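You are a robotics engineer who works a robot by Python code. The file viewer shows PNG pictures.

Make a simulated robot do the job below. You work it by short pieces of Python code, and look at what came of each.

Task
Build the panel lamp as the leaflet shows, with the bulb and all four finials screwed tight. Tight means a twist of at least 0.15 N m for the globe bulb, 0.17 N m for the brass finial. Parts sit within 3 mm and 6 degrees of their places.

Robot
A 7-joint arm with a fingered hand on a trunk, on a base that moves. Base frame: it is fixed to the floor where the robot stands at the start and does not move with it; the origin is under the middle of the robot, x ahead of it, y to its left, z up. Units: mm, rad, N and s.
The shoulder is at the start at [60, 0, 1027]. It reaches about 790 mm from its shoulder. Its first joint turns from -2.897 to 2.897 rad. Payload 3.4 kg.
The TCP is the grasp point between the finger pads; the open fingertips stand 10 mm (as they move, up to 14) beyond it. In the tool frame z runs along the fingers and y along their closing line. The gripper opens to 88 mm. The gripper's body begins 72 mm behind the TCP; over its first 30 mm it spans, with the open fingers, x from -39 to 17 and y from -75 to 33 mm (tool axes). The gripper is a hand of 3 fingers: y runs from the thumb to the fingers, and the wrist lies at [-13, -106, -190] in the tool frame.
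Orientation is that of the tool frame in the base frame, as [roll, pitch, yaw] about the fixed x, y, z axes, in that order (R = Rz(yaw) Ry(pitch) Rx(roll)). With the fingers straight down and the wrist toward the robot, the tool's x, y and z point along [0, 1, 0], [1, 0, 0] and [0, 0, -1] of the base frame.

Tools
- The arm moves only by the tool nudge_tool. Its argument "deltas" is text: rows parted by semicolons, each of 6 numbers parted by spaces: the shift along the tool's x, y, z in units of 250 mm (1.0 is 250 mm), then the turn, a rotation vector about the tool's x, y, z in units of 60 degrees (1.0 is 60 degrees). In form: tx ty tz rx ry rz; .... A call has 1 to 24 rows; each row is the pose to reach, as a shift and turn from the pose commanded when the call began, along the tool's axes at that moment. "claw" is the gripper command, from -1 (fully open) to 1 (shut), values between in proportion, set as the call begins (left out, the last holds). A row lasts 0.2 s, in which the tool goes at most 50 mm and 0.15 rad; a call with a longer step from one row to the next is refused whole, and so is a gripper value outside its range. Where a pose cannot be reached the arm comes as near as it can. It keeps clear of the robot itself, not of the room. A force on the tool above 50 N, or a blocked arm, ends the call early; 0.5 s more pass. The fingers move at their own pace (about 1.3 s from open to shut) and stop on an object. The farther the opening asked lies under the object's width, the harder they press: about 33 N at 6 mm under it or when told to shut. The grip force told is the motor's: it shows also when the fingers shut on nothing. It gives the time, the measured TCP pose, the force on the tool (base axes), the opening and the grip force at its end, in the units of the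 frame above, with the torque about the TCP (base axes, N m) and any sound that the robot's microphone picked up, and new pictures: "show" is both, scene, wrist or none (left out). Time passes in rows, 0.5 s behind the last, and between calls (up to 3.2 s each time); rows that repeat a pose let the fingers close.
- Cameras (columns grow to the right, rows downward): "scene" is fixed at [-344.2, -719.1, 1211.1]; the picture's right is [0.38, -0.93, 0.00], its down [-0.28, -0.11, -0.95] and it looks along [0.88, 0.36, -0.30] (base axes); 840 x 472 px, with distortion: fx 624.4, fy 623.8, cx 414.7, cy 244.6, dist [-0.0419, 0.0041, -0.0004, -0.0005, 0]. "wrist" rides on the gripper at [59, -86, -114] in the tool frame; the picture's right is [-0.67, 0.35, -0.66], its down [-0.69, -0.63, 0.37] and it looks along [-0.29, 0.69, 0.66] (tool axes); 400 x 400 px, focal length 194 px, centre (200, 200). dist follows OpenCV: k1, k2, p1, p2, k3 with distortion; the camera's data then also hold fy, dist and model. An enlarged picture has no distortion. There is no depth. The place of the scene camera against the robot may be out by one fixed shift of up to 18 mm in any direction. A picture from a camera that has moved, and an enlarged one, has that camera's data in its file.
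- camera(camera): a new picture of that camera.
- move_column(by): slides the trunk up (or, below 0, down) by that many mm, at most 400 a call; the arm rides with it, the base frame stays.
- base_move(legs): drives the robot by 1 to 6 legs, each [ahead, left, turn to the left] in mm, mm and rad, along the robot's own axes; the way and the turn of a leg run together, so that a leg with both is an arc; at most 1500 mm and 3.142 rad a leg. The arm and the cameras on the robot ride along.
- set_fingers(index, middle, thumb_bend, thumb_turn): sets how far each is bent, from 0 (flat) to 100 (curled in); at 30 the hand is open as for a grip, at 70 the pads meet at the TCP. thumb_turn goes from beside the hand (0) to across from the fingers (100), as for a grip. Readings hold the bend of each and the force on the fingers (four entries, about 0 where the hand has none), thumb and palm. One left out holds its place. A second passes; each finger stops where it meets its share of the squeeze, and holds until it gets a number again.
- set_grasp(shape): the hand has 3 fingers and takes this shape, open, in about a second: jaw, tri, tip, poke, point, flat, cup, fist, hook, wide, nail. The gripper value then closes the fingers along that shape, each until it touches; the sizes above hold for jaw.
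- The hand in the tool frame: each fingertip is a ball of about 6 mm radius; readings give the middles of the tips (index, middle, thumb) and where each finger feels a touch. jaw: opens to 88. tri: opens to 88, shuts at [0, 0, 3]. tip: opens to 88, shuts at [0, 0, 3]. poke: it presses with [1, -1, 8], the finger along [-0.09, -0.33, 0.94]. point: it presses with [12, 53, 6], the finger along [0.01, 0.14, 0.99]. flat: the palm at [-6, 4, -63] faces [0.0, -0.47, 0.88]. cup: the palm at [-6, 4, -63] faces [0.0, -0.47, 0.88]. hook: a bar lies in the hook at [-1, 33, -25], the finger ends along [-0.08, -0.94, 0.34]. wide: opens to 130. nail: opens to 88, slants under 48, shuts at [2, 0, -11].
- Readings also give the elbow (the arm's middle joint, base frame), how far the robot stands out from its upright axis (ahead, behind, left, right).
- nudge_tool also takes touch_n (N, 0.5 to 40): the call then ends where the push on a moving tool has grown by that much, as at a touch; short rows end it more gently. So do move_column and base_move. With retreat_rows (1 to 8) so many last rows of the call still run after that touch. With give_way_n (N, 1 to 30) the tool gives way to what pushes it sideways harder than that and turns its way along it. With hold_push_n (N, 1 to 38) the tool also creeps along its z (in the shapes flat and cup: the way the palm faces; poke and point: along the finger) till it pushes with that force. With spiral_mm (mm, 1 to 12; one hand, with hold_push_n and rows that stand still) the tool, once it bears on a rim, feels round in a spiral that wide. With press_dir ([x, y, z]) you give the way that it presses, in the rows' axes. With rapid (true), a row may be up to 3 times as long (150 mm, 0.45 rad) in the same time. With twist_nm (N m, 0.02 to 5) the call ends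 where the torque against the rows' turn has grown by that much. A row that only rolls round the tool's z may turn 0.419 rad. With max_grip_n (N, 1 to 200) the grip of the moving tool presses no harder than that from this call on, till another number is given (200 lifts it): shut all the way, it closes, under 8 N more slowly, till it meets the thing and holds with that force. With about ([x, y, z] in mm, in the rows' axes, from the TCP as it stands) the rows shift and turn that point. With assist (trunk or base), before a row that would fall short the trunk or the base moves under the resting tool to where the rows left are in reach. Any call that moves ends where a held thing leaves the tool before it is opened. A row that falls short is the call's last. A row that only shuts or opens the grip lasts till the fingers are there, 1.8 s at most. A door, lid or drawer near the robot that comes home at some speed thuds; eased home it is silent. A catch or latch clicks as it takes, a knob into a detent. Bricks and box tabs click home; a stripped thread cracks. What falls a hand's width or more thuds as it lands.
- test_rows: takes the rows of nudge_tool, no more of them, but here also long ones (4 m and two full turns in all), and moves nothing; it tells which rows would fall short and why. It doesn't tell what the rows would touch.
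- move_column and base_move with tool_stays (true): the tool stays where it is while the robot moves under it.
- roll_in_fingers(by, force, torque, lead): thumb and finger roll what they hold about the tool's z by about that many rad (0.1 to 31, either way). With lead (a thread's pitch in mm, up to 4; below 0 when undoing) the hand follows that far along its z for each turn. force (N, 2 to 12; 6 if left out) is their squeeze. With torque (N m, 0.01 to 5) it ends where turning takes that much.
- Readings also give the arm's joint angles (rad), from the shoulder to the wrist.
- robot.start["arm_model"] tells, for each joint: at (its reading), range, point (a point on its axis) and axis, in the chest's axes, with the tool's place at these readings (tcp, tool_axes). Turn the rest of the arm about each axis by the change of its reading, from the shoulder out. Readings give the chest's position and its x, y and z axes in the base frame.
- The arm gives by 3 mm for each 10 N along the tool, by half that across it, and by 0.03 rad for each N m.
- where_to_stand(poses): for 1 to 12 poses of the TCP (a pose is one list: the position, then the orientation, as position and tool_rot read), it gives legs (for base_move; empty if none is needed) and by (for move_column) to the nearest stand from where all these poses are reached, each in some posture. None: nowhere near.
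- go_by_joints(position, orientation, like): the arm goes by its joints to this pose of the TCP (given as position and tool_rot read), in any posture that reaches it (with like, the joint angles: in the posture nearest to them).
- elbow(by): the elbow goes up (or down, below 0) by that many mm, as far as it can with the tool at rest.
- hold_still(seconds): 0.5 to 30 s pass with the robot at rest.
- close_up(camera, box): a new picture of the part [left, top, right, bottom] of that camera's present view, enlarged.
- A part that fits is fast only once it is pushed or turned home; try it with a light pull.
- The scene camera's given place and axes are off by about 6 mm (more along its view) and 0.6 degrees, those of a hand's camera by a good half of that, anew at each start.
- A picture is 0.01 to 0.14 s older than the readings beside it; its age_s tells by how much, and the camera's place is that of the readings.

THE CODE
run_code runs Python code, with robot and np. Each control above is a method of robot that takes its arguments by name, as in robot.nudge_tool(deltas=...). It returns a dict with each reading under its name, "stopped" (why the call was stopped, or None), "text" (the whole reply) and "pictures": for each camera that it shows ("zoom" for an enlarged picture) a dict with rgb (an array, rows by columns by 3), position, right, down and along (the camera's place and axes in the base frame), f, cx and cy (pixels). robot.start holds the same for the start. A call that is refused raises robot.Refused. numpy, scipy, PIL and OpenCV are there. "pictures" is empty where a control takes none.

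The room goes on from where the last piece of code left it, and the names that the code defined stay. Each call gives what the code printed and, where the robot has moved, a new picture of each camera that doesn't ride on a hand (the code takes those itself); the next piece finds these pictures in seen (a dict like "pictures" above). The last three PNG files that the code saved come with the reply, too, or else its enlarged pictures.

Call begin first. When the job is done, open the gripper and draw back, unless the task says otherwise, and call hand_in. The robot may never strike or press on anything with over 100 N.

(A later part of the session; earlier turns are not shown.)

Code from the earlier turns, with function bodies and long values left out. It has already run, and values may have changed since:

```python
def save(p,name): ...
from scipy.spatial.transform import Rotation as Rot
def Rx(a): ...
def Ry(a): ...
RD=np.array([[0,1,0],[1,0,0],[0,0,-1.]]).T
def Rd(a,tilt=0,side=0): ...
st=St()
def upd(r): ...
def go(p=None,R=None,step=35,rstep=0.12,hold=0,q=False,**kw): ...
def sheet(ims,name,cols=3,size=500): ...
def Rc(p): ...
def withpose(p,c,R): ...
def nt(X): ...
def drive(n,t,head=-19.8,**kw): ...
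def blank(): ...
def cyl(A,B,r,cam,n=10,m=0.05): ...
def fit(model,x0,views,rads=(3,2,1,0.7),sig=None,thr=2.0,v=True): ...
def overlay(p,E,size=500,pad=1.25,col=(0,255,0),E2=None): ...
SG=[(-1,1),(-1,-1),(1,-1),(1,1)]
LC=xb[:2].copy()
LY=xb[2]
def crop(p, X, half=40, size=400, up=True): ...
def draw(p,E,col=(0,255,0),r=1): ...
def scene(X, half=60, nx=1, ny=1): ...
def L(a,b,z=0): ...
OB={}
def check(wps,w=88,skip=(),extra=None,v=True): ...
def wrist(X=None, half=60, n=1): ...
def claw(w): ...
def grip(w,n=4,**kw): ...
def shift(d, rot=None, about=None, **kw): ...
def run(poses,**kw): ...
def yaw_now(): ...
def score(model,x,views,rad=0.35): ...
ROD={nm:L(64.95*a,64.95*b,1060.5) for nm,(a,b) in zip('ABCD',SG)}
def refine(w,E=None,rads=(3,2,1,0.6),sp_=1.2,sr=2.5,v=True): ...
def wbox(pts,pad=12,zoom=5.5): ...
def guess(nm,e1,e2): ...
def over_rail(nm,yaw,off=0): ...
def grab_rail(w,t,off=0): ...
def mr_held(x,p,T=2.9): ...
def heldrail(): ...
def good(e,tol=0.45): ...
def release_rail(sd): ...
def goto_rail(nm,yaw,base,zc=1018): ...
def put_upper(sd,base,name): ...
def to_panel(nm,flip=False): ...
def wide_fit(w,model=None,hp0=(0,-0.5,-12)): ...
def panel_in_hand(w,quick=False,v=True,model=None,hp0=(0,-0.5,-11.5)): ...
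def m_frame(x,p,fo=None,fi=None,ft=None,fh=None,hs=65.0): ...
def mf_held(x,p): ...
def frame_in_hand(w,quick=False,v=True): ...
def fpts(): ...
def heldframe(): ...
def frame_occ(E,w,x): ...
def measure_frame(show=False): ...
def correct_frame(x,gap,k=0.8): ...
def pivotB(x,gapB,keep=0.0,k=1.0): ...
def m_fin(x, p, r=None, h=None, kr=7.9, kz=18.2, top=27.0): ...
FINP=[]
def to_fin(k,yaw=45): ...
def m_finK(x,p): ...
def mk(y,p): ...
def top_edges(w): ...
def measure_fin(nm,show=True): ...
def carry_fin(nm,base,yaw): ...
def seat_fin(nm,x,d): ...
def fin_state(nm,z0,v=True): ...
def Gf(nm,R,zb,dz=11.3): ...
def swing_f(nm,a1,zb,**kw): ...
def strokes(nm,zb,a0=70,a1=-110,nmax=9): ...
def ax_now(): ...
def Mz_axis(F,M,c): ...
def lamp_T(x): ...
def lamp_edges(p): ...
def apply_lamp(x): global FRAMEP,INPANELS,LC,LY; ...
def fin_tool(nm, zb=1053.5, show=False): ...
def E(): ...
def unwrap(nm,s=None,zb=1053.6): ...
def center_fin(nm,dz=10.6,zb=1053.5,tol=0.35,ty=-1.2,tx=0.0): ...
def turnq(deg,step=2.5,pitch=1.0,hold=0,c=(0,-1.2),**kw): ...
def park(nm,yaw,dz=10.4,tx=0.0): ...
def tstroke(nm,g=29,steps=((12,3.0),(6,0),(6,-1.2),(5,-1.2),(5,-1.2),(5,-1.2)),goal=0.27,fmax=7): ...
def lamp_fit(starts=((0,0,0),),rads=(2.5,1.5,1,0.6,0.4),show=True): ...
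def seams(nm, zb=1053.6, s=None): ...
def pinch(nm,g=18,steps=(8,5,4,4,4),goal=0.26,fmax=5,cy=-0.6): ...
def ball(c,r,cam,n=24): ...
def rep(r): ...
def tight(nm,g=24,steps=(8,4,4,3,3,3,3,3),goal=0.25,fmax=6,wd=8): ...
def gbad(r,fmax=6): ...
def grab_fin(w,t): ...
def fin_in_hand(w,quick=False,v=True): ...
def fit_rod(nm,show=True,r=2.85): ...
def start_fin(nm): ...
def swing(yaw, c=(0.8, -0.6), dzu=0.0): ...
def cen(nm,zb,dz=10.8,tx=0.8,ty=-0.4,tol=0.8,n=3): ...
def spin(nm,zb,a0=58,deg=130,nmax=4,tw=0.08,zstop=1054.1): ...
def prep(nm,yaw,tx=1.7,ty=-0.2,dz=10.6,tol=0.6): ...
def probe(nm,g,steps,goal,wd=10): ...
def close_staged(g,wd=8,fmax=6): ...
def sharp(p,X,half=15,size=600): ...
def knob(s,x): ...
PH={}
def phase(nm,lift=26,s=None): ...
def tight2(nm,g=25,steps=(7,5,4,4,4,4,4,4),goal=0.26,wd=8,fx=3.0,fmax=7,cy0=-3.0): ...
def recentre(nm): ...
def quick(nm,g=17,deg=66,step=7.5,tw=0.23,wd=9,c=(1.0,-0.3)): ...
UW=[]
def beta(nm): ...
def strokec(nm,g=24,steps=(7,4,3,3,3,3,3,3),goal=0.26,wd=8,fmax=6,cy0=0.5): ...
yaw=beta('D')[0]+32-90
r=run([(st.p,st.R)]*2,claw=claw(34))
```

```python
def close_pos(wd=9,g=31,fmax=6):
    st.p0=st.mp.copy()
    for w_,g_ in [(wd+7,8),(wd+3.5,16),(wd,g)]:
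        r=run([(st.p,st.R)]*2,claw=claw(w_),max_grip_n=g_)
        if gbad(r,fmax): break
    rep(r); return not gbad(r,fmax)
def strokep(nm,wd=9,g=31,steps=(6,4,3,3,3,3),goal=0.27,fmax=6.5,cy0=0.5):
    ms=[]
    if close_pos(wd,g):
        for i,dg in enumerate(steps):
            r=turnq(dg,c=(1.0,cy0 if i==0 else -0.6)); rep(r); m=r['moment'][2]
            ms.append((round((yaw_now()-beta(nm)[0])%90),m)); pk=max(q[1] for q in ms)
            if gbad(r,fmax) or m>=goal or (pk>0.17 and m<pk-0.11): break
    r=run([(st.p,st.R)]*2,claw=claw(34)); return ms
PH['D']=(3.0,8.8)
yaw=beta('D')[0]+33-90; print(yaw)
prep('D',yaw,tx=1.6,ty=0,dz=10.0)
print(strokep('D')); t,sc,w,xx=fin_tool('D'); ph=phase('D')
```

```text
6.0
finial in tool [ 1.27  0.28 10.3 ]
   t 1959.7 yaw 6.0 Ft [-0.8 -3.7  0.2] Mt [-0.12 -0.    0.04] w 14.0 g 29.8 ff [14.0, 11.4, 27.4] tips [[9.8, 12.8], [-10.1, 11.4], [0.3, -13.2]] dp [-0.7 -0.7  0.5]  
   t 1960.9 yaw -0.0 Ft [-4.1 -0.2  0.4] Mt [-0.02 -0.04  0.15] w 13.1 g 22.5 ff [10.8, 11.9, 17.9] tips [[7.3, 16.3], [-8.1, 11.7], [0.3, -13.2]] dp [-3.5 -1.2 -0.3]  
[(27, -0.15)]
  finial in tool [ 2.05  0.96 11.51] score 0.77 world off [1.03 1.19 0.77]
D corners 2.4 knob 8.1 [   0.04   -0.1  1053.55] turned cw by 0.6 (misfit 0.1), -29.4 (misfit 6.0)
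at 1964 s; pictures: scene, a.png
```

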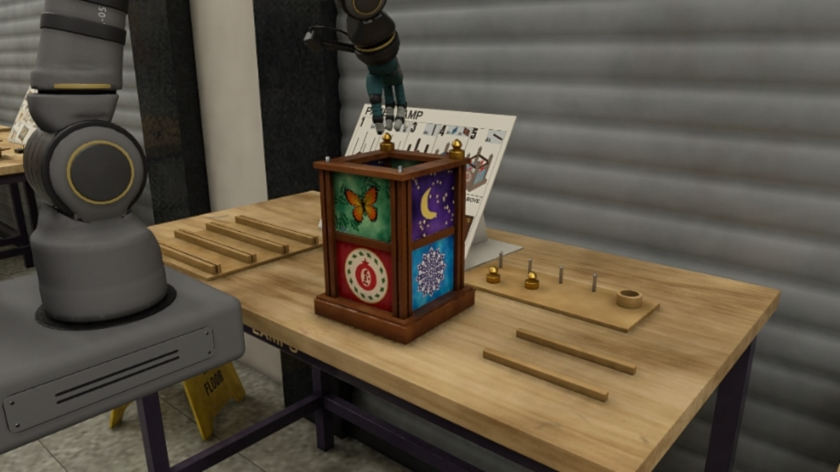

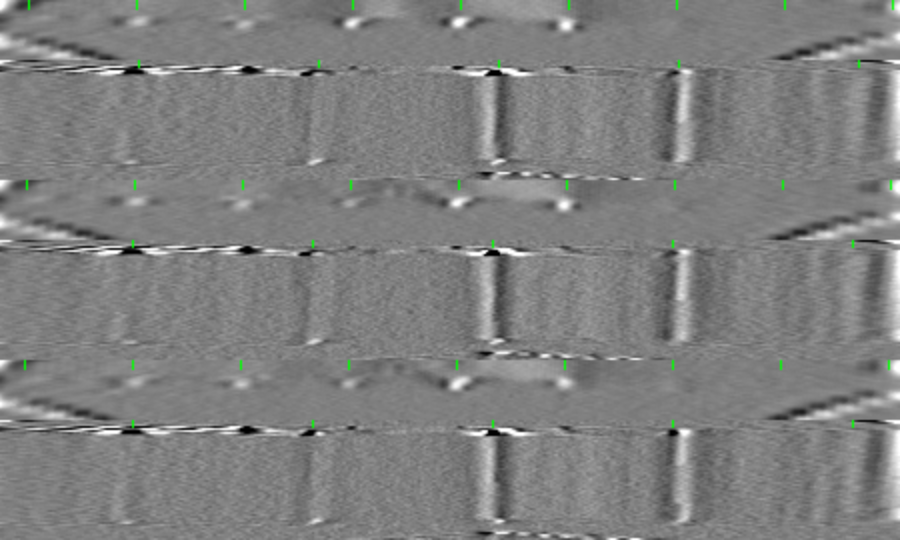

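```python
shift([0,0,25],step=8,q=True)
r=upd(robot.set_grasp(shape='tip')); run([(st.p,st.R)]*5,claw=claw(34),max_grip_n=8)
def gbad(r,fmax=6):
    tp=r['fingertips']
    if r['shape']=='tip': return bool(r['stopped']) or np.hypot(*r['force'][:2])>fmax or abs(tp[0][0]+tp[2][0])/2>3
    return bool(r['stopped']) or np.hypot(*r['force'][:2])>fmax or abs(tp[0][1]-tp[1][1])>4.2 or tp[0][0]>10.3 or tp[1][0]<-10.8
prep('D',beta('D')[0]-30,tx=0.9,ty=0,dz=10.2,tol=0.5)
st.p0=st.mp.copy()
for w_,g_ in ((19,8),(15.5,16),(12,24)):
    r=run([(st.p,st.R)]*3,claw=claw(w_),max_grip_n=g_); rep(r); print('        ',r['touch'])
    if gbad(r,5): break
r=run([(st.p,st.R)]*2,claw=claw(34)); t,sc,w,xx=fin_tool('D'); blank()
```

```text
finial in tool [1.3  0.26 9.36]
   t 1977.1 yaw 32.4 Ft [-0.   0.6  0.2] Mt [-0.04 -0.01 -0.02] w 21.9 g 8.5 ff [5.6, 0.1, 5.7] tips [[-0.1, 16.5], [-7.1, -3.0], [-0.3, -14.7]] dp [-0.2  1.4 -0.6]  
         [[-0.2, 12.2, 1.9], None, [0.2, -10.8, 0.4]]
   t 1977.9 yaw 32.4 Ft [-0.6  0.4 -0.3] Mt [-0.04  0.   -0.03] w 19.0 g 16.3 ff [13.8, 0.1, 13.7] tips [[-0.3, 14.8], [-6.9, -1.6], [-0.3, -14.1]] dp [-0.1  1.6 -0.5]  
         [[0.4, 12.1, 1.7], None, [0.1, -11.1, 0.9]]
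   t 1979.1 yaw 32.4 Ft [-1.3 -1.4  0.7] Mt [-0.07  0.    0.01] w 18.0 g 24.2 ff [20.7, 0.0, 22.0] tips [[1.5, 14.8], [-6.9, -1.6], [-0.3, -14.1]] dp [-0.5  1.2 -0.3]  
         [[1.2, 12.4, 2.9], None, [0.4, -11.2, 1.7]]
  finial in tool [0.5  0.22 9.74] score 0.82 world off [1.2  1.04 0.89]
at 1981 s; pictures: scene, z.png
```

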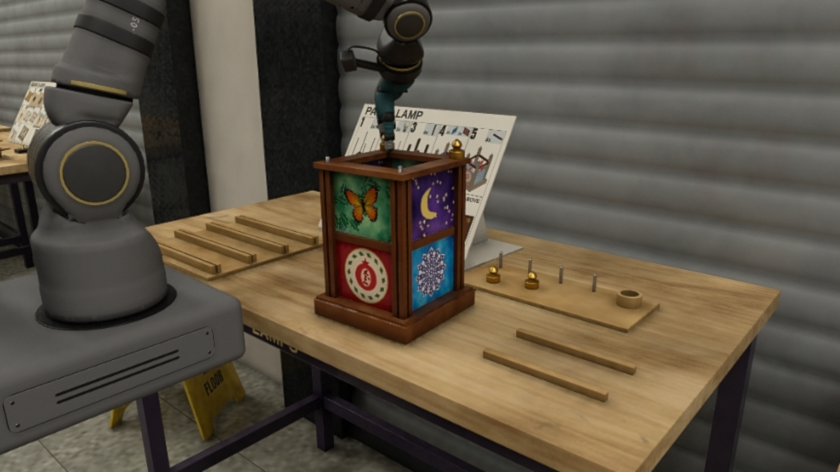

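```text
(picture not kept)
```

```python
def rep(r):
    tp=r['fingertips']; k=(0,2) if r['shape']=='tip' else (0,1,2)
    print('   t %.1f yaw %.1f'%(r['clock'],yaw_now()),'Ft',np.round(st.R.T@r['force'],1),'Mz',r['moment'][2],'w',r['grip_width'],'g',r['gripper_force'],'ff',[r['finger forces'][i] for i in (0,1,4)],'tips',[tp[i][:2] for i in k],'dp',np.round(st.R.T@(st.mp-st.p0),1),r['stopped'] or '',r.get('sound') or '')
def pinch(nm,wd=13,g=25,steps=(5,4,3,3,3,3,3,3),goal=0.27,fmax=6,cy=0.3,drop=0.08):
    ms=[]; y0=yaw_now(); st.p0=st.mp.copy()
    for w_,g_ in [(wd+7,8),(wd+3.5,16),(wd,g)]:
        r=run([(st.p,st.R)]*3,claw=claw(w_),max_grip_n=g_)
        if gbad(r,4.5): break
    rep(r)
    if not gbad(r,4.5):
        for i,dg in enumerate(steps):
            r=turnq(dg,c=(0.9,cy)); rep(r); m=[r['moment'][2]]
            if m[0]>0.21 and not gbad(r,fmax): r=upd(robot.hold_still(seconds=0.5)); m.append(r['moment'][2]); print('      again',m,r.get('sound') or '')
            ms.append((round(y0-yaw_now()),round(float(np.mean(m)),3))); pk=max(q[1] for q in ms)
            if gbad(r,fmax) or np.mean(m)>=goal or (pk>0.14 and np.mean(m)<pk-drop): break
    r=run([(st.p,st.R)]*2,claw=claw(34)); return ms
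t=cen('D',1053.5,10.0,0.9,0.2,0.5,5); print(t)
print(pinch('D')); t,sc,w,xx=fin_tool('D'); ph=phase('D')
```

```text
[0.44 0.26 9.77]
   t 1985.6 yaw 32.4 Ft [ 0.6 -0.1 -0.1] Mz 0.05 w 16.5 g 22.5 ff [20.9, 0.0, 21.4] tips [[0.5, 14.4], [0.2, -13.8]] dp [0.2 0.2 0.6]  
   t 1986.4 yaw 27.4 Ft [ 1.2  0.9 -0.6] Mz 0.06 w 16.6 g 19.3 ff [18.7, 0.0, 17.5] tips [[2.3, 14.0], [-0.9, -13.3]] dp [-0.1 -0.   0.5]  
   t 1987.3 yaw 23.4 Ft [ 1.   2.1 -0.1] Mz 0.13 w 16.4 g 19.6 ff [19.3, 0.0, 18.0] tips [[2.3, 14.0], [-0.9, -13.3]] dp [ 0.1 -0.1  0.4]  
   t 1988.0 yaw 20.4 Ft [ 1.3 -0.3 -0.2] Mz 0.12 w 16.2 g 18.3 ff [19.5, 0.0, 19.3] tips [[2.3, 14.0], [-0.9, -13.3]] dp [-0.   0.1  0.3]  
   t 1989.0 yaw 17.4 Ft [ 2.5  1.8 -0.3] Mz 0.26 w 15.9 g 17.2 ff [22.5, 0.1, 19.6] tips [[-0.1, 13.9], [-0.5, -14.9]] dp [ 1.  -0.5 -0.2]  
      again [0.26, 0.23] 
   t 1990.5 yaw 14.4 Ft [-0.6 -0.6  0.6] Mz 0.18 w 16.2 g 18.7 ff [19.2, 0.0, 19.8] tips [[1.4, 14.7], [0.2, -14.5]] dp [-1.1 -1.1  0.2]  
   t 1991.9 yaw 11.8 Ft [ 7.4  3.2 -8.7] Mz -0.06 w 12.7 g 0.0 ff [0.1, 0.0, 11.7] tips [[0.1, 12.8], [7.1, -5.0]] dp [ 5.9  4.4 -5.7] stopped in row 2: the held thing left the tool; the commanded pose is now the measured one 
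[(5, 0.06), (9, 0.13), (12, 0.12), (15, 0.245), (18, 0.18), (21, -0.06)]
  finial in tool [-5.92 -3.26 15.12] score 0.47 world off [ 1.56 -1.07  0.61]
D corners 2.3 knob 15.3 [   0.14   -0.34 1053.47] turned cw by 30.0 (misfit 1.2), -30.0 (misfit 4.8)
at 1996 s; pictures: scene, a.png
```

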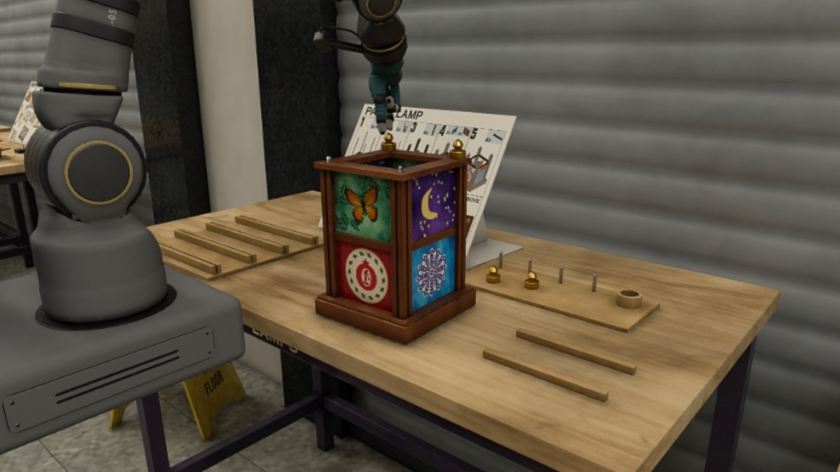

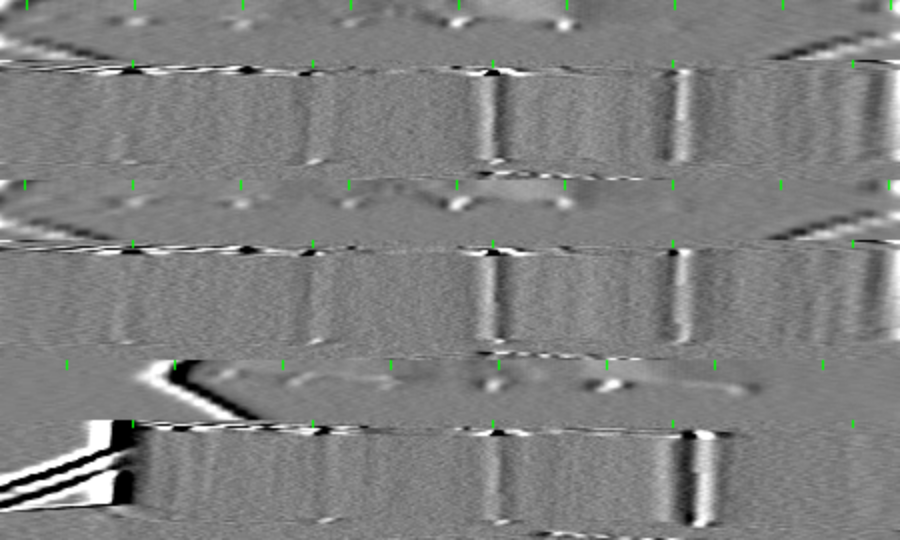

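```python
shift([0,0,25],step=8,q=True)
x=lamp_fit([(0,0,0),(1,-1,-0.5),(1,-2,0),(2,-1,-1),(0,-2,-1)])
apply_lamp(x); print(LC,LY)
PH['D']=(2.4+x[2],8.1+x[2]); UW.pop(); phase('D',0); PH['C']=(25.2+x[2],13.2+x[2]); phase('C',0)
s=scene(L(0,0,955),(140,135),3,3); save({'rgb':overlay(s,lamp_edges(s),800,1.0)},'b.png')
```

```text
[-0.18 -1.47 -0.78] score 0.76 med 0.08
[-0.16 -1.46 -0.78] score 0.76 med 0.08
[-0.17 -1.47 -0.78] score 0.76 med 0.08
[-0.15 -1.46 -0.79] score 0.76 med 0.08
[-0.19 -1.48 -0.78] score 0.76 med 0.08
[ 462.98 -348.82] -15.723065457019064
D corners 22.7 knob 16.0 [   0.03   -0.07 1053.54] turned cw by 8.9 (misfit 0.4), -21.1 (misfit 5.6)
C corners 24.4 knob 12.1 [  -0.22    0.61 1053.54] turned cw by 0.1 (misfit 0.3), -29.9 (misfit 5.8)
at 1997 s; pictures: scene, a.png, b.png
```

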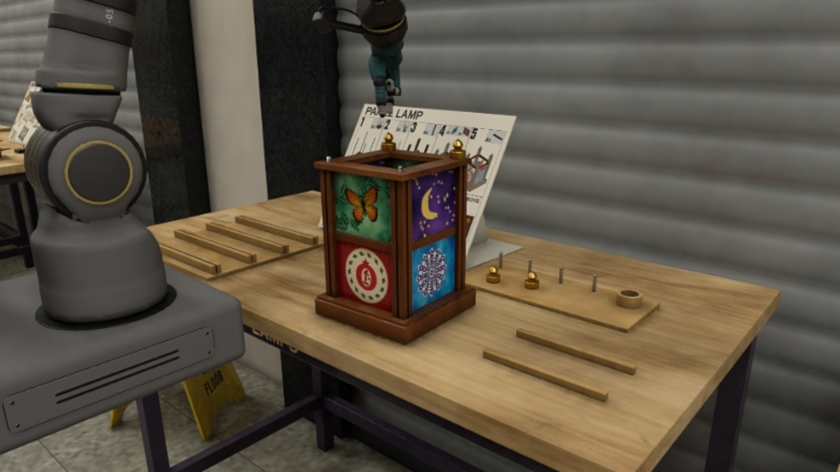

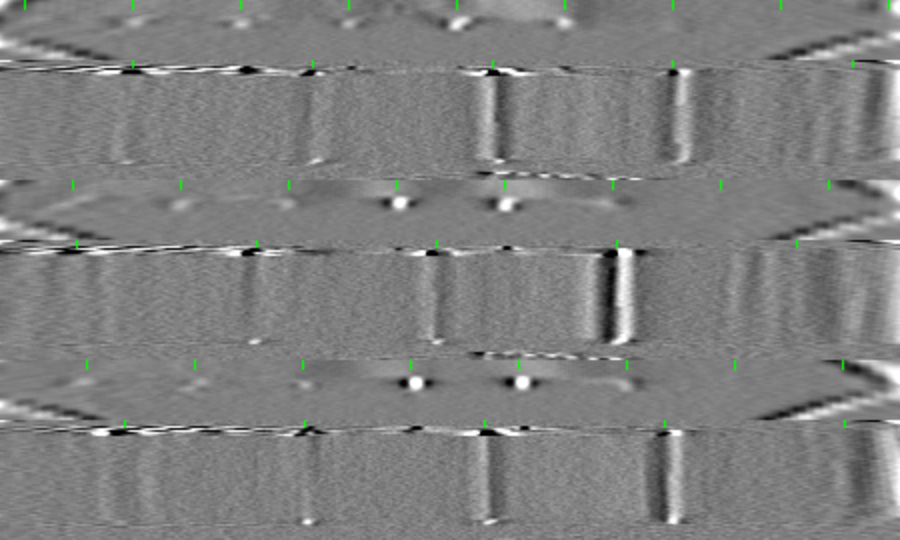

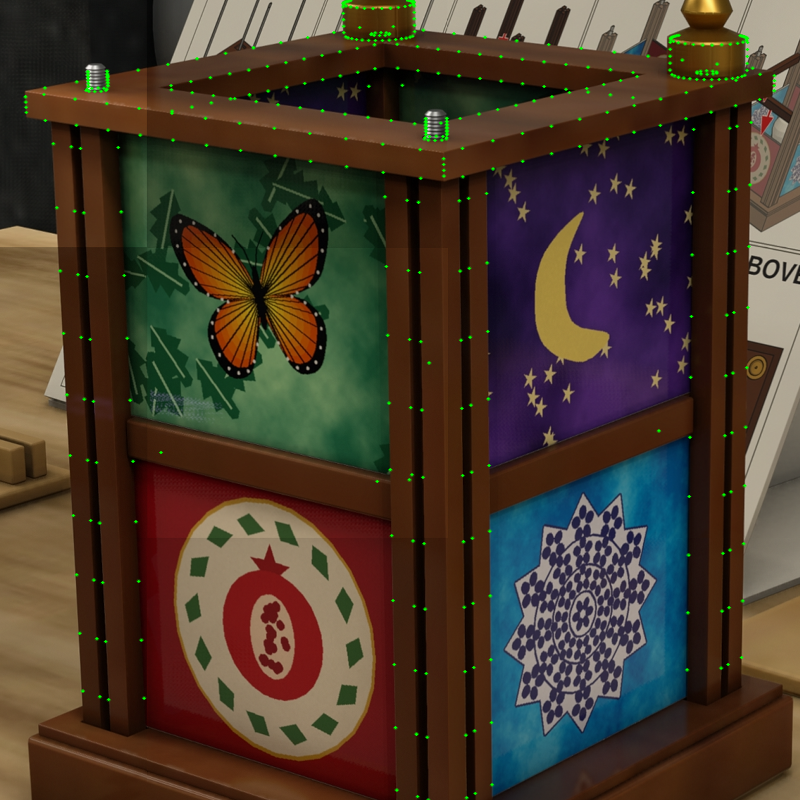

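```python
def pinch(nm,wd=13,g=24,steps=(5,4,3,2.5),extra=2,goal=0.235,fmax=5,cy=0.3):
    # never past the crest: the extra steps only run while the torque still rises
    ms=[]; y0=yaw_now(); st.p0=st.mp.copy()
    for w_,g_ in [(wd+7,8),(wd+3.5,16),(wd,g)]:
        r=run([(st.p,st.R)]*3,claw=claw(w_),max_grip_n=g_)
        if gbad(r,4): break
    rep(r)
    if not gbad(r,4):
        for i,dg in enumerate(list(steps)+[2]*extra):
            r=turnq(dg,c=(0.9,cy)); rep(r); m=[r['moment'][2]]
            if m[0]>0.2 and not gbad(r,fmax): r=upd(robot.hold_still(seconds=0.5)); m.append(r['moment'][2]); print('      again',m,r.get('sound') or '')
            ms.append((round(y0-yaw_now()),round(float(np.mean(m)),3))); pk=max(q[1] for q in ms)
            if gbad(r,fmax) or np.mean(m)>=goal or (i>=len(steps)-1 and (np.mean(m)<pk-0.02 or np.mean(m)>0.2)): break
    r=run([(st.p,st.R)]*2,claw=claw(34)); return ms
go(np.r_[st.p[:2],1125],Rd(20),step=15,q=True)
es=[]
for d in ([0,0,3],[3,0,3],[-3,0,3]):
    shift(d,step=5,hold=2,q=True); es.append(st.mp-st.p)
st.p=st.p+np.mean(es,0); print(np.mean(es,0))
drive(125,-215)
yaw=beta('C')[0]-60; print(yaw); st.off=np.zeros(3); R=Rd(yaw)
assert check([(Gf('C',R,1053.5)+[0,0,55],R),(Gf('C',R,1053.5)+[0,0,14],R)],34,('finonC','rodC','frame','PC'))
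go(Gf('C',R,1053.5)+[0,0,55],R,step=20,q=True); go(Gf('C',R,1053.5)+[0,0,30],R,step=8,q=True,hold=2)
t,sc,w,xx=fin_tool('C',show=True)
```

```text
[-1.63 -4.53 -6.5 ]
t 2001.4 p [515.4, -430.4, 1128.3] yaw 19.7 z [0.001, 0.001, -1.0] F [0.2, -0.6, 0.4] M [-0.01, -0.03, -0.04] w 35.5 g 0.0 stop None
base [ 125.06 -218.66] -19.76135375462517 1087.6 [45.3, -246.1, -0.347]
24.364272219276643
[ 509. -428. 1120.] {'hand': (66.4, 'in_back_up'), 'arm': (204.9, 'table')} ikerr 0.0 [ 0.15  0.15 -0.11  1.63  0.64  1.09 -1.25]
[ 509. -428. 1079.] {'hand': (27.2, 'in_back_up'), 'arm': (178.7, 'rodB')} ikerr 0.0 [ 0.16  0.17 -0.1   1.73  0.69  0.99 -1.35]
  finial in tool [ 1.21  0.62 41.56] score 0.74 world off [0.61 0.62 0.13]
at 2003 s; pictures: scene, a.png
```

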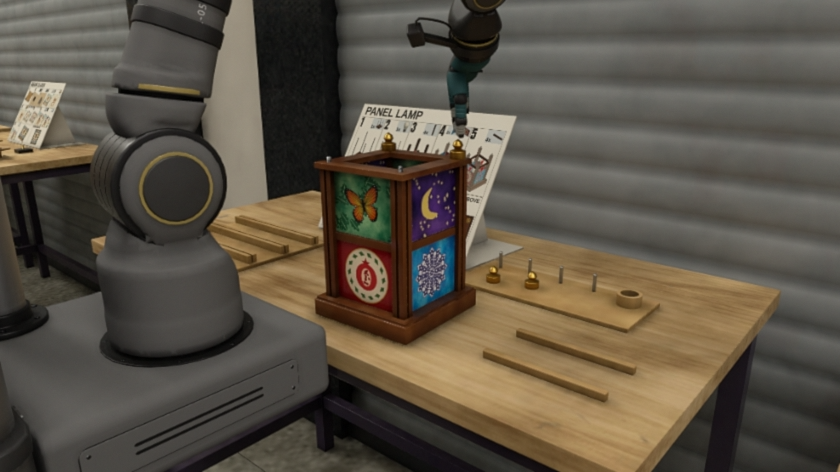

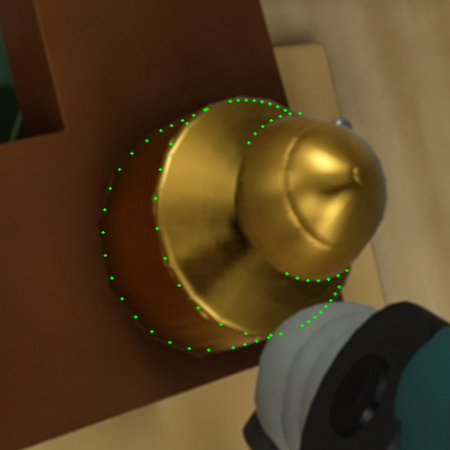

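```python
yaw=beta('C')[0]-30; prep('C',yaw,tx=0.9,ty=0.2,dz=10.0,tol=0.5)
print(pinch('C')); t,sc,w,xx=fin_tool('C'); ph=phase('C')
```

```text
finial in tool [ 1.31  0.46 10.86]
   t 2012.6 yaw 54.4 Ft [ 1.   2.1 -0.9] Mz 0.05 w 16.3 g 20.4 ff [21.5, 0.0, 19.4] tips [[0.1, 14.2], [0.1, -15.5]] dp [0.9 1.4 1.3]  
   t 2013.6 yaw 49.4 Ft [-2.9  2.3 -0.2] Mz -0.06 w 17.1 g 19.8 ff [15.9, 0.1, 15.0] tips [[3.9, 14.6], [-1.7, -13.1]] dp [0.7 0.7 1.1]  
   t 2014.6 yaw 45.4 Ft [1.9 1.4 0. ] Mz 0.12 w 16.5 g 16.9 ff [17.6, 0.0, 16.0] tips [[3.0, 13.9], [-0.9, -15.0]] dp [0.8 1.9 0. ]  
   t 2015.6 yaw 42.4 Ft [ 3.1  2.  -0.3] Mz 0.26 w 16.0 g 18.3 ff [24.1, 0.0, 20.9] tips [[0.3, 13.6], [-0.9, -15.0]] dp [2.1 1.6 0.4]  
      again [0.26, 0.13] 
   t 2017.2 yaw 39.9 Ft [ 4.9 -2.3 -4.3] Mz -0.02 w 12.6 g 0.0 ff [0.1, 0.0, 0.0] tips [[3.1, -5.2], [9.5, 3.7]] dp [ 2.5 -0.4 -4.3] stopped in row 1: the held thing left the tool; the commanded pose is now the measured one 
[(5, -0.06), (9, 0.12), (12, 0.195), (14, -0.02)]
  finial in tool [-3.23 -0.29 13.94] score 0.31 world off [-0.27 -1.41  0.63]
C corners 29.0 knob 0.0 [   0.1    -0.45 1053.02] turned cw by -4.7 (misfit 1.2), 25.3 (misfit 4.8)
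at 2027 s; pictures: scene, a.png
```

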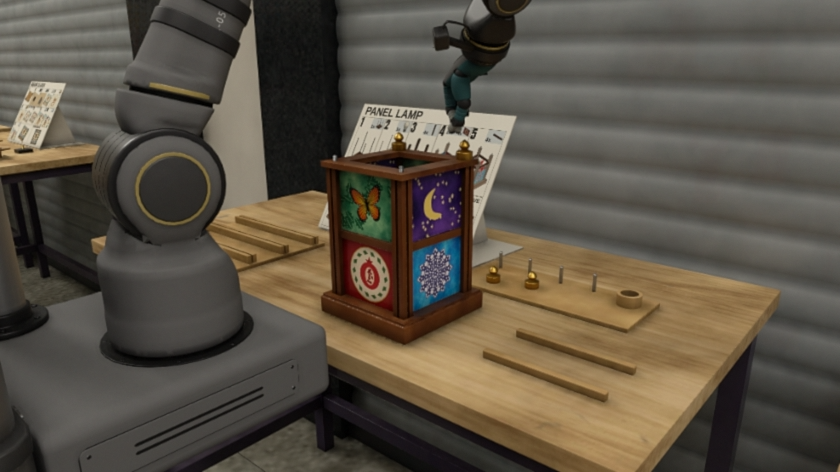

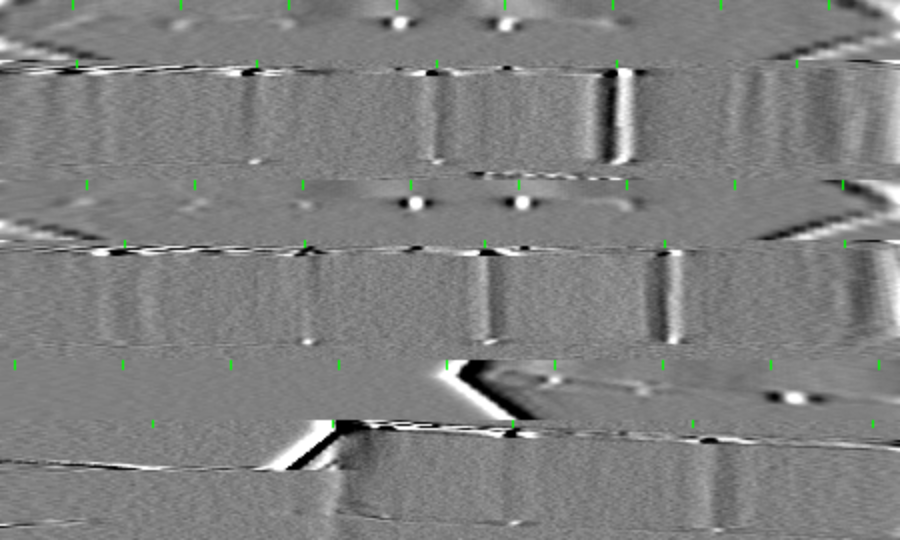

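```python
shift([0,0,25],step=8,q=True)
x=lamp_fit([(4,-7,-6),(5,-8,-7),(6,-6,-6),(3,-8,-5),(6,-9,-8),(8,-6,-7),(2,-9,-7)])
```

```text
[ 4.53 -6.96 -4.64] score 0.77 med 0.09
[ 4.49 -6.84 -6.12] score 0.59 med 0.11
[ 4.57 -6.94 -4.64] score 0.77 med 0.09
[ 4.51 -6.97 -4.64] score 0.77 med 0.09
[ 5.25 -9.33 -7.68] score 0.40 med 0.11
[ 4.67 -6.73 -6.1 ] score 0.59 med 0.11
[ 4.36 -6.9  -6.13] score 0.59 med 0.11
at 2031 s; pictures: scene, a.png
```

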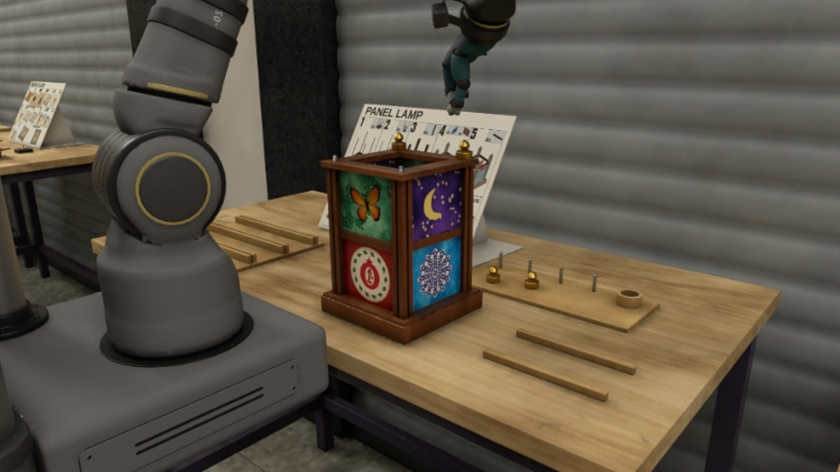

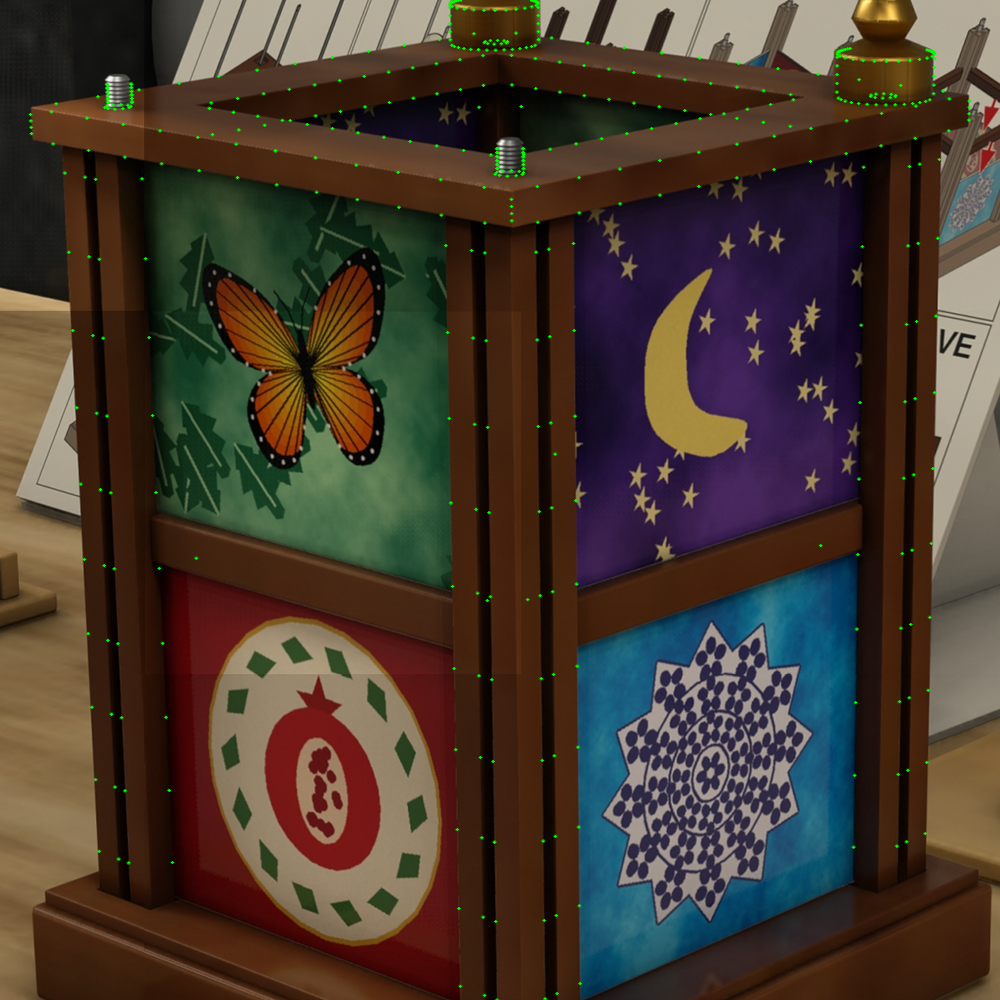

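```python
apply_lamp(x); print(LC,LY,'from start',LC-np.array([456.86,-342.11]),LY+5.54)
UW.pop(); PH['C']=(24.4+x[2],12.1+x[2]); PH['D']=(22.7+x[2],16.0+x[2]); phase('C',0); phase('D',0)
print({k:np.round(nt(v)) for k,v in ROD.items()})
print([np.round(nt(L(90*a,90*b))) for a,b in SG])
for k in ('leaflet','fin0','pin0'): print(k,np.round(OB[k][:,:3].min(0)),np.round(OB[k][:,:3].max(0)))
```

```text
[ 467.51 -355.79] -20.367313115708384 from start [ 10.65 -13.68] -14.827313115708385
C corners 16.8 knob 4.0 [  -0.09    0.26 1053.51] turned cw by 3.0 (misfit 0.5), -27.0 (misfit 5.5)
D corners 18.3 knob 11.8 [   0.16   -0.36 1053.52] turned cw by -0.2 (misfit 0.2), 29.8 (misfit 5.8)
{'A': array([ 496., -111.]), 'B': array([ 495., -241.]), 'C': array([ 625., -242.]), 'D': array([ 625., -112.])}
[array([471., -86.]), array([ 470., -265.]), array([ 649., -267.]), array([651., -87.])]
leaflet [ 662. -441.  826.] [ 958.   -0. 1086.]
fin0 [ 620. -455.  838.] [ 620. -455.  838.]
pin0 [ 691. -450.  830.] [ 691. -450.  863.]
at 2034 s; pictures: a.png
```

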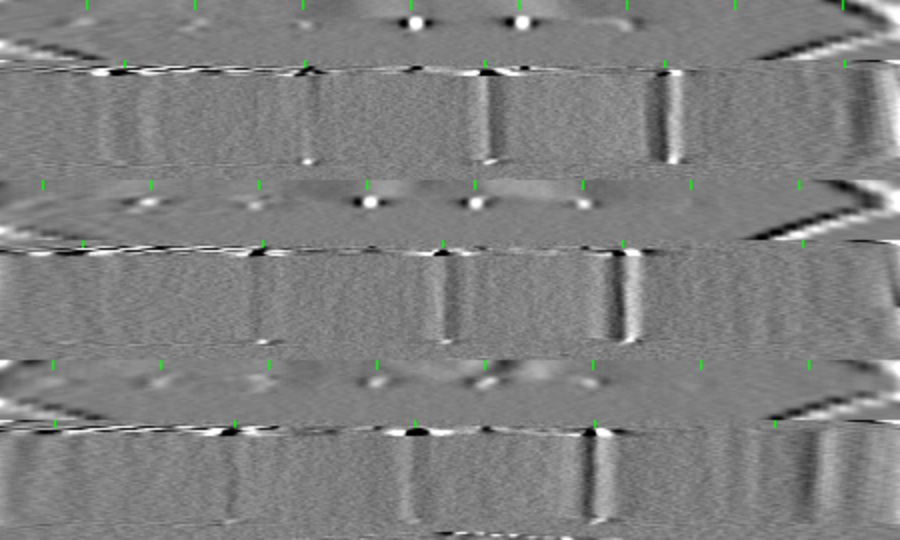

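```python
def fixp():
    es=[]
    for d in ([0,0,3],[3,0,3],[-3,0,3]):
        shift(d,step=5,hold=2,q=True); es.append(st.mp-st.p)
    st.p=st.p+np.mean(es,0); print('bookkeeping',np.round(np.mean(es,0),1))
go(np.r_[st.p[:2],1125],step=10,q=True); fixp()
r=upd(robot.set_grasp(shape='tri')); run([(st.p,st.R)]*3,claw=claw(40),max_grip_n=12)
w,t=to_fin(1,yaw=45)
```

```text
bookkeeping [ 1.3 -1.1 -3.5]
t 2044.7 p [464.5, -614.2, 1135.7] yaw 10.1 z [0.002, 0.0, -1.0] F [0.3, 0.7, 0.4] M [0.02, -0.02, 0.03] w 40.4 g 0.1 stop None
base [ 149.28 -405.19] -19.895479864321647 1088.9 [2.1, -431.2, -0.342]
[ 617. -522. 1110.] {'hand': (114.6, 'finonC'), 'arm': (186.0, 'frame')} ikerr 0.1 [-0.02  0.76  0.06  0.77  0.54  1.31 -1.14]
[ 617. -522.  885.] {'hand': (25.5, 'pin1'), 'arm': (98.0, 'frame')} ikerr 0.3 [ 0.04  0.96  0.14  1.18  0.65  0.81 -1.52]
[ 617. -522.  842.] {'hand': (6.5, 'pin1'), 'arm': (89.5, 'frame')} ikerr 0.2 [ 0.05  1.06  0.16  1.15  0.67  0.75 -1.58]
score 0.81 [ 0.24 -0.06  0.06]
t 2051.4 p [619.2, -521.0, 842.3] yaw 44.9 z [-0.003, -0.001, -1.0] F [1.2, -0.2, -0.3] M [-0.01, -0.02, -0.01] w 40.4 g 0.0 stop None
seen in tool [ 1.37 -3.73 13.5 ] score 0.79
at 2051 s; pictures: scene, a.png
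```

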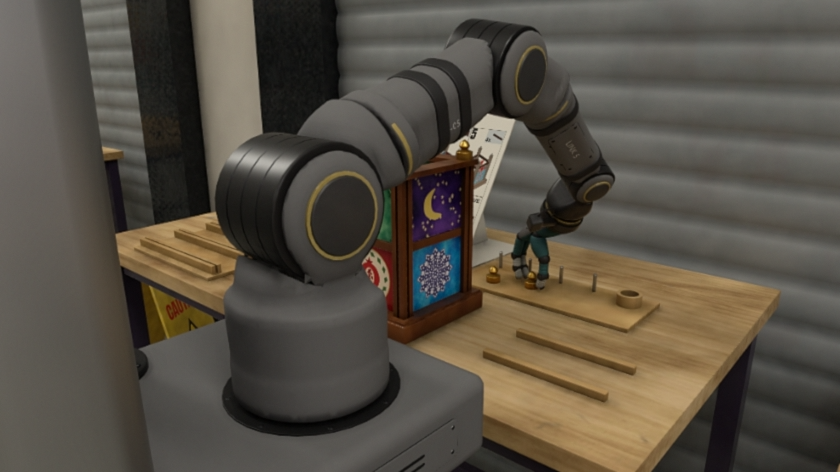

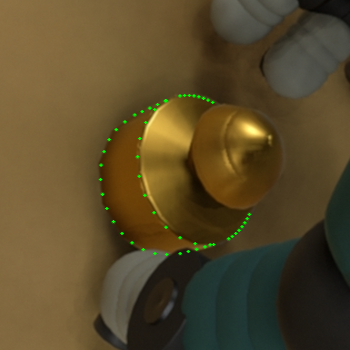

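```python
def grab_fin(k,w,t):
    m=lambda y,p:m_fin(np.r_[y,0,0],p)
    for i in range(3):
        e=t-[0.9,-0.3,9.8]
        if np.linalg.norm(e[:2])<0.9 and abs(e[2])<0.9: break
        shift(st.R@e*0.85,step=1,hold=2,q=True)
        w=wrist(FINP[k]+[0,0,8],35); y=fit(m,FINP[k],[w],(2.5,1.5,1,0.6),[1.5,1.5,.5],v=False); t=w['eR'].T@(y-w['ep']); print('seen in tool',t,'score %.2f'%score(m,y,[w]),st.last['mean force'])
    run([(st.p,st.R)]*3,claw=claw(16),max_grip_n=8); grip(10,3,max_grip_n=12); print(st.last['mean force'],st.last.get('touch'))
    go(st.p+[0,0,12],step=2,q=True); r=go(st.p+[0,0,45],step=10,hold=3); print(r['mean force'])
    w=wrist(st.mp+[0,0,-2],30); x=fin_in_hand(w)
    s=scene(st.mp,(36,20)); sheet([overlay(w,m_finK(x,w),350,1.8),draw(crop(s,st.mp,20,350),m_finK(x,s))],'a.png',2,350)
grab_fin(1,w,t)
```

```text
seen in tool [-0.03 -0.03 11.92] score 0.73 [-0.39, -0.14, -0.01]
seen in tool [ 2.04 -0.65  9.24] score 0.80 [-0.09, -0.65, 0.19]
seen in tool [ 0.58 -0.7   9.65] score 0.78 [0.33, -0.03, 0.05]
t 2057.3 p [616.5, -523.2, 839.5] yaw 44.9 z [-0.003, -0.001, -1.0] F [-0.4, -0.5, 0.0] M [0.0, -0.01, 0.0] w 17.0 g 12.1 stop None
   ff [6.3, 6.4, 0.1, 0.0, 10.9, 0.1] tips [[8.2, 11.3, 2.9], [-7.1, 13.6, 3.5], [-0.7, -16.4, 2.4]] bend [64.0, 64.0, 60.0, 100.0]
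[0.24, -0.19, 0.07] [[5.3, 9.5, 2.6], [-4.9, 10.5, 2.9], [-0.1, -12.5, 2.5]]
t 2060.7 p [614.9, -522.5, 895.8] yaw 44.9 z [-0.003, -0.001, -1.0] F [-0.8, 1.2, 0.3] M [0.01, -0.05, -0.02] w 16.4 g 11.8 stop None
[-0.27, 0.04, -0.52]
score 0.59 bottom in tool [ 0.18 -0.44 10.51] axis [0.51 1.92]
at 2061 s; pictures: scene, a.png
```

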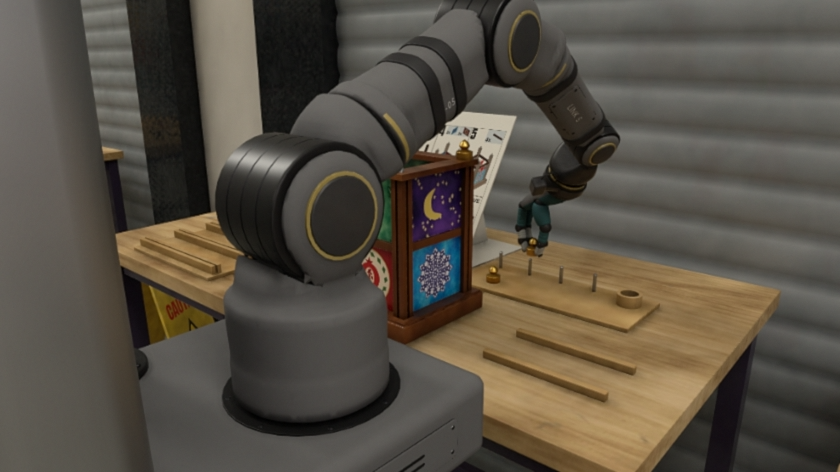

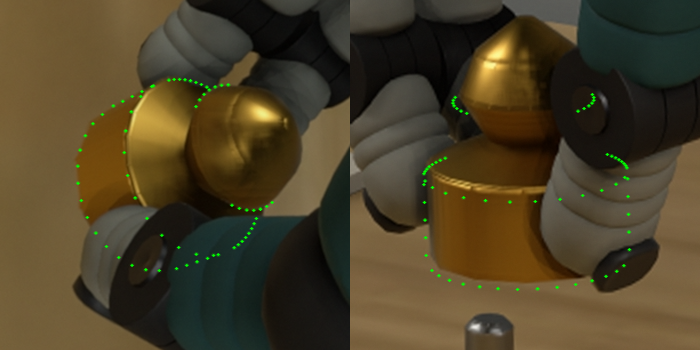

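```python
OB.pop('fin1',None)
carry_fin('A',(-5,-95),30)
y=fit_rod('A'); import shutil; shutil.copy('a.png','b.png')
if np.linalg.norm(y-ROD['A'][:2])<1.6: ROD['A'][:2]=y
x,d=measure_fin('A')
```

```text
t 2065.5 p [574.5, -180.2, 1118.1] yaw 44.8 z [-0.003, -0.003, -1.0] F [1.6, 0.3, -0.9] M [-0.01, -0.02, 0.0] w 15.1 g 12.4 stop None
base [ -4.7  -95.01] -19.98065994262813 1089.7 [-39.4, -84.3, -0.346]
[ 429. -272. 1113.] {'hand': (58.5, 'in_left_up'), 'arm': (187.5, 'finonD')} ikerr 0.3 [ 0.3   0.2   0.03  1.61  0.69  1.13 -1.39]
[ 429. -272. 1069.] {'hand': (14.8, 'in_left_up'), 'arm': (155.9, 'rodB')} ikerr 0.0 [ 0.31  0.23  0.03  1.71  0.73  1.03 -1.48]
t 2069.5 p [430.2, -273.8, 1084.4] yaw 29.8 z [0.026, 0.026, -0.999] F [-0.1, 0.3, -0.8] M [-0.01, -0.02, 0.01] w 15.6 g 11.9 stop None
A rod off [-0.45  0.14] score 0.87
sc 0.49 med 0.12 0.09 off [-0.29 -2.69 13.41] lean [-0.85  2.04] joint-wrist [ 0.01 -0.21  0.  ]
at 2069 s; pictures: scene, b.png, a.png
```

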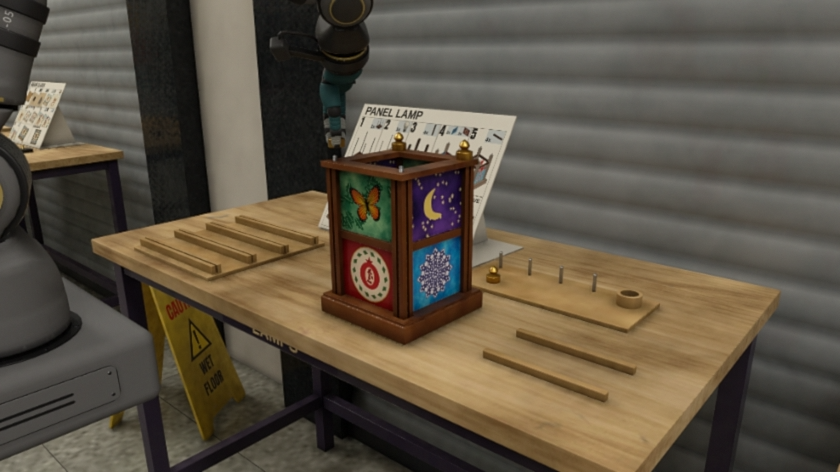

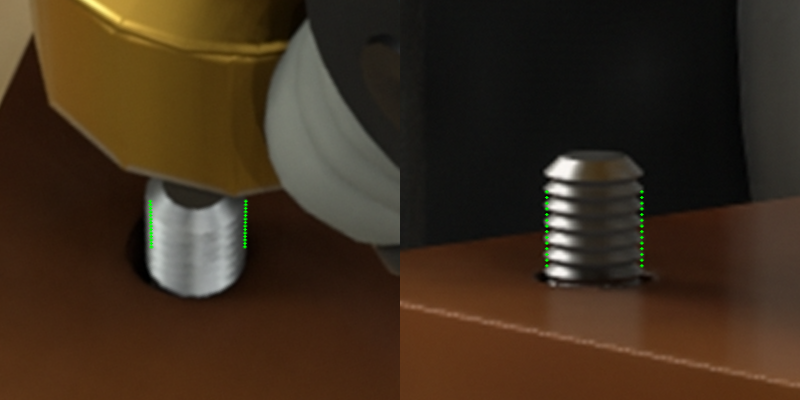

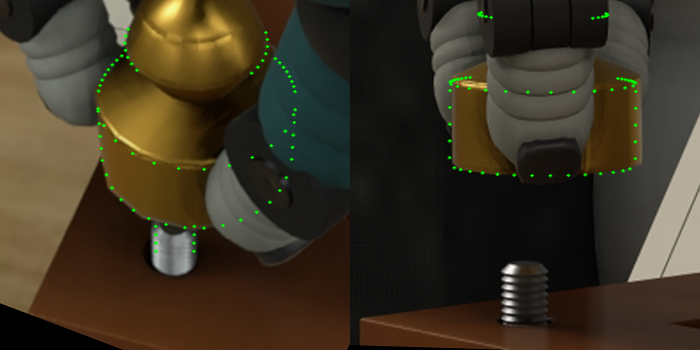

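```python
w=wrist(st.mp+[0,0,-2],30); fin_in_hand(w); x,d=measure_fin('A')
x,d=seat_fin('A',x,d)
```

```text
score 0.51 bottom in tool [ 0.43 -1.95  8.32] axis [0.46 1.5 ]
sc 0.47 med 0.12 0.10 off [-1.76 -2.69 15.32] lean [1.59 0.42] joint-wrist [ 0.2  -0.13 -0.31]
sc 0.49 med 0.10 0.11 off [0.   1.58 4.51] lean [0.07 0.73] joint-wrist [-0.11 -0.01 -0.05]
sc 0.51 med 0.09 0.09 off [0.06 0.13 2.51] lean [0.13 0.27] joint-wrist [-0.03  0.13 -0.01]
t 2072.6 p [432.7, -271.6, 1069.9] yaw 29.9 z [0.045, 0.003, -0.999] F [-0.4, 0.6, 2.1] M [0.02, 0.0, 0.0] w 15.7 g 12.0 stop stopped in row 5: the force on the tool changed by as much as was asked; the commanded pose now lies on the row's line, as far along as the tool got
[-0.3, 0.83, 1.17] [0.02, 0.0, -0.01] None
sc 0.52 med 0.10 0.10 off [ 0.3  -0.17  2.27] lean [ 0.63 -0.3 ] joint-wrist [ 0.18  0.09 -0.23]
at 2073 s; pictures: scene, a.png
```

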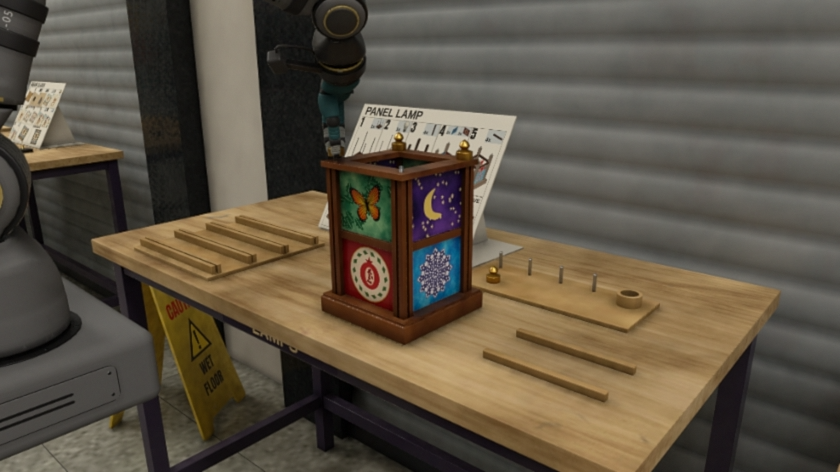

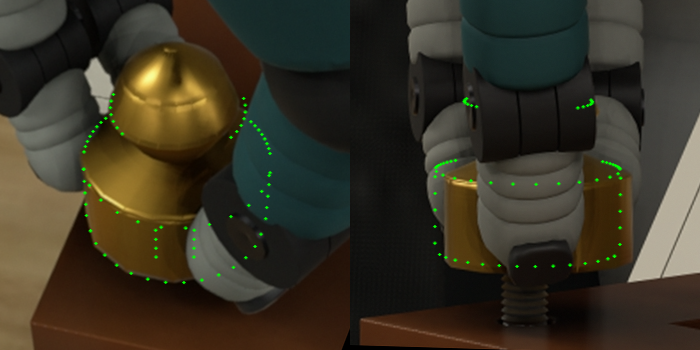

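```python
shift([0,0,5],step=2,hold=2,q=True)
def measure_fin(nm,show=True,multi=False):
    w=wbox([L(82*a,82*b,1053) for a,b in SG]+[st.mp],6,4); w2=refine(w,top_edges(w),v=False); med=fit.med
    wz=wrist(st.mp+[0,0,-2],30); wz2=withpose(wz,w2['position'],Rc(w2)); s=scene(ROD[nm]+[0,0,14],(42,24))
    R=w2['eR']@st.hR; e0=Rot.from_matrix(R).as_euler('XYZ',degrees=True)[:2]; best=None
    for d in ([(a,b,c) for a in (-1.5,0,1.5) for b in (-1.5,0,1.5) for c in (0,1.5)] if multi else [(0,0,0),(0.7,0,0),(-0.7,0,0)]):
        x=np.r_[w2['ep']+w2['eR']@(st.hp+d),e0]
        for p in (wz2,s): p['_v']=p['position']-x[:3]
        x=fit(m_finK,x,[wz2,s],(1.5,1,0.6,0.4),[1,1,1,2,2],v=False); sc=(score(m_finK,x,[wz2]),score(m_finK,x,[s]))
        if best is None or sum(sc)>sum(best[0]): best=(sc,x)
    sc,x=best; d=x[:3]-ROD[nm]; st.hp=w2['eR'].T@(x[:3]-w2['ep'])
    a=w2['eR'].T@(Rx(x[3])@Ry(x[4]))[:,2]; st.hR=Rot.from_rotvec(np.cross([0,0,-1.],a)).as_matrix()@RD.T
    print('sc %.2f %.2f med %.2f'%(*sc,med),'off',d,'lean',x[3:],'in tool',st.hp)
    for p in (wz2,s): p['_v']=p['position']-x[:3]
    if show: sheet([draw(crop(wz2,ROD[nm]+[0,0,10],22,400),np.vstack([m_finK(x,wz2),cyl(ROD[nm]-[0,0,6],ROD[nm],2.85,wz2['position'],4)])),draw(crop(s,ROD[nm]+[0,0,12],22,400),m_finK(x,s))],'a.png',2,400)
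    return x,d
x,d=measure_fin('A',multi=True)
```

```text
sc 0.40 0.69 med 0.11 off [ 1.99 -0.86  5.43] lean [-0.9  -2.13] in tool [-0.69 -0.74  9.51]
at 2074 s; pictures: scene, a.png
```

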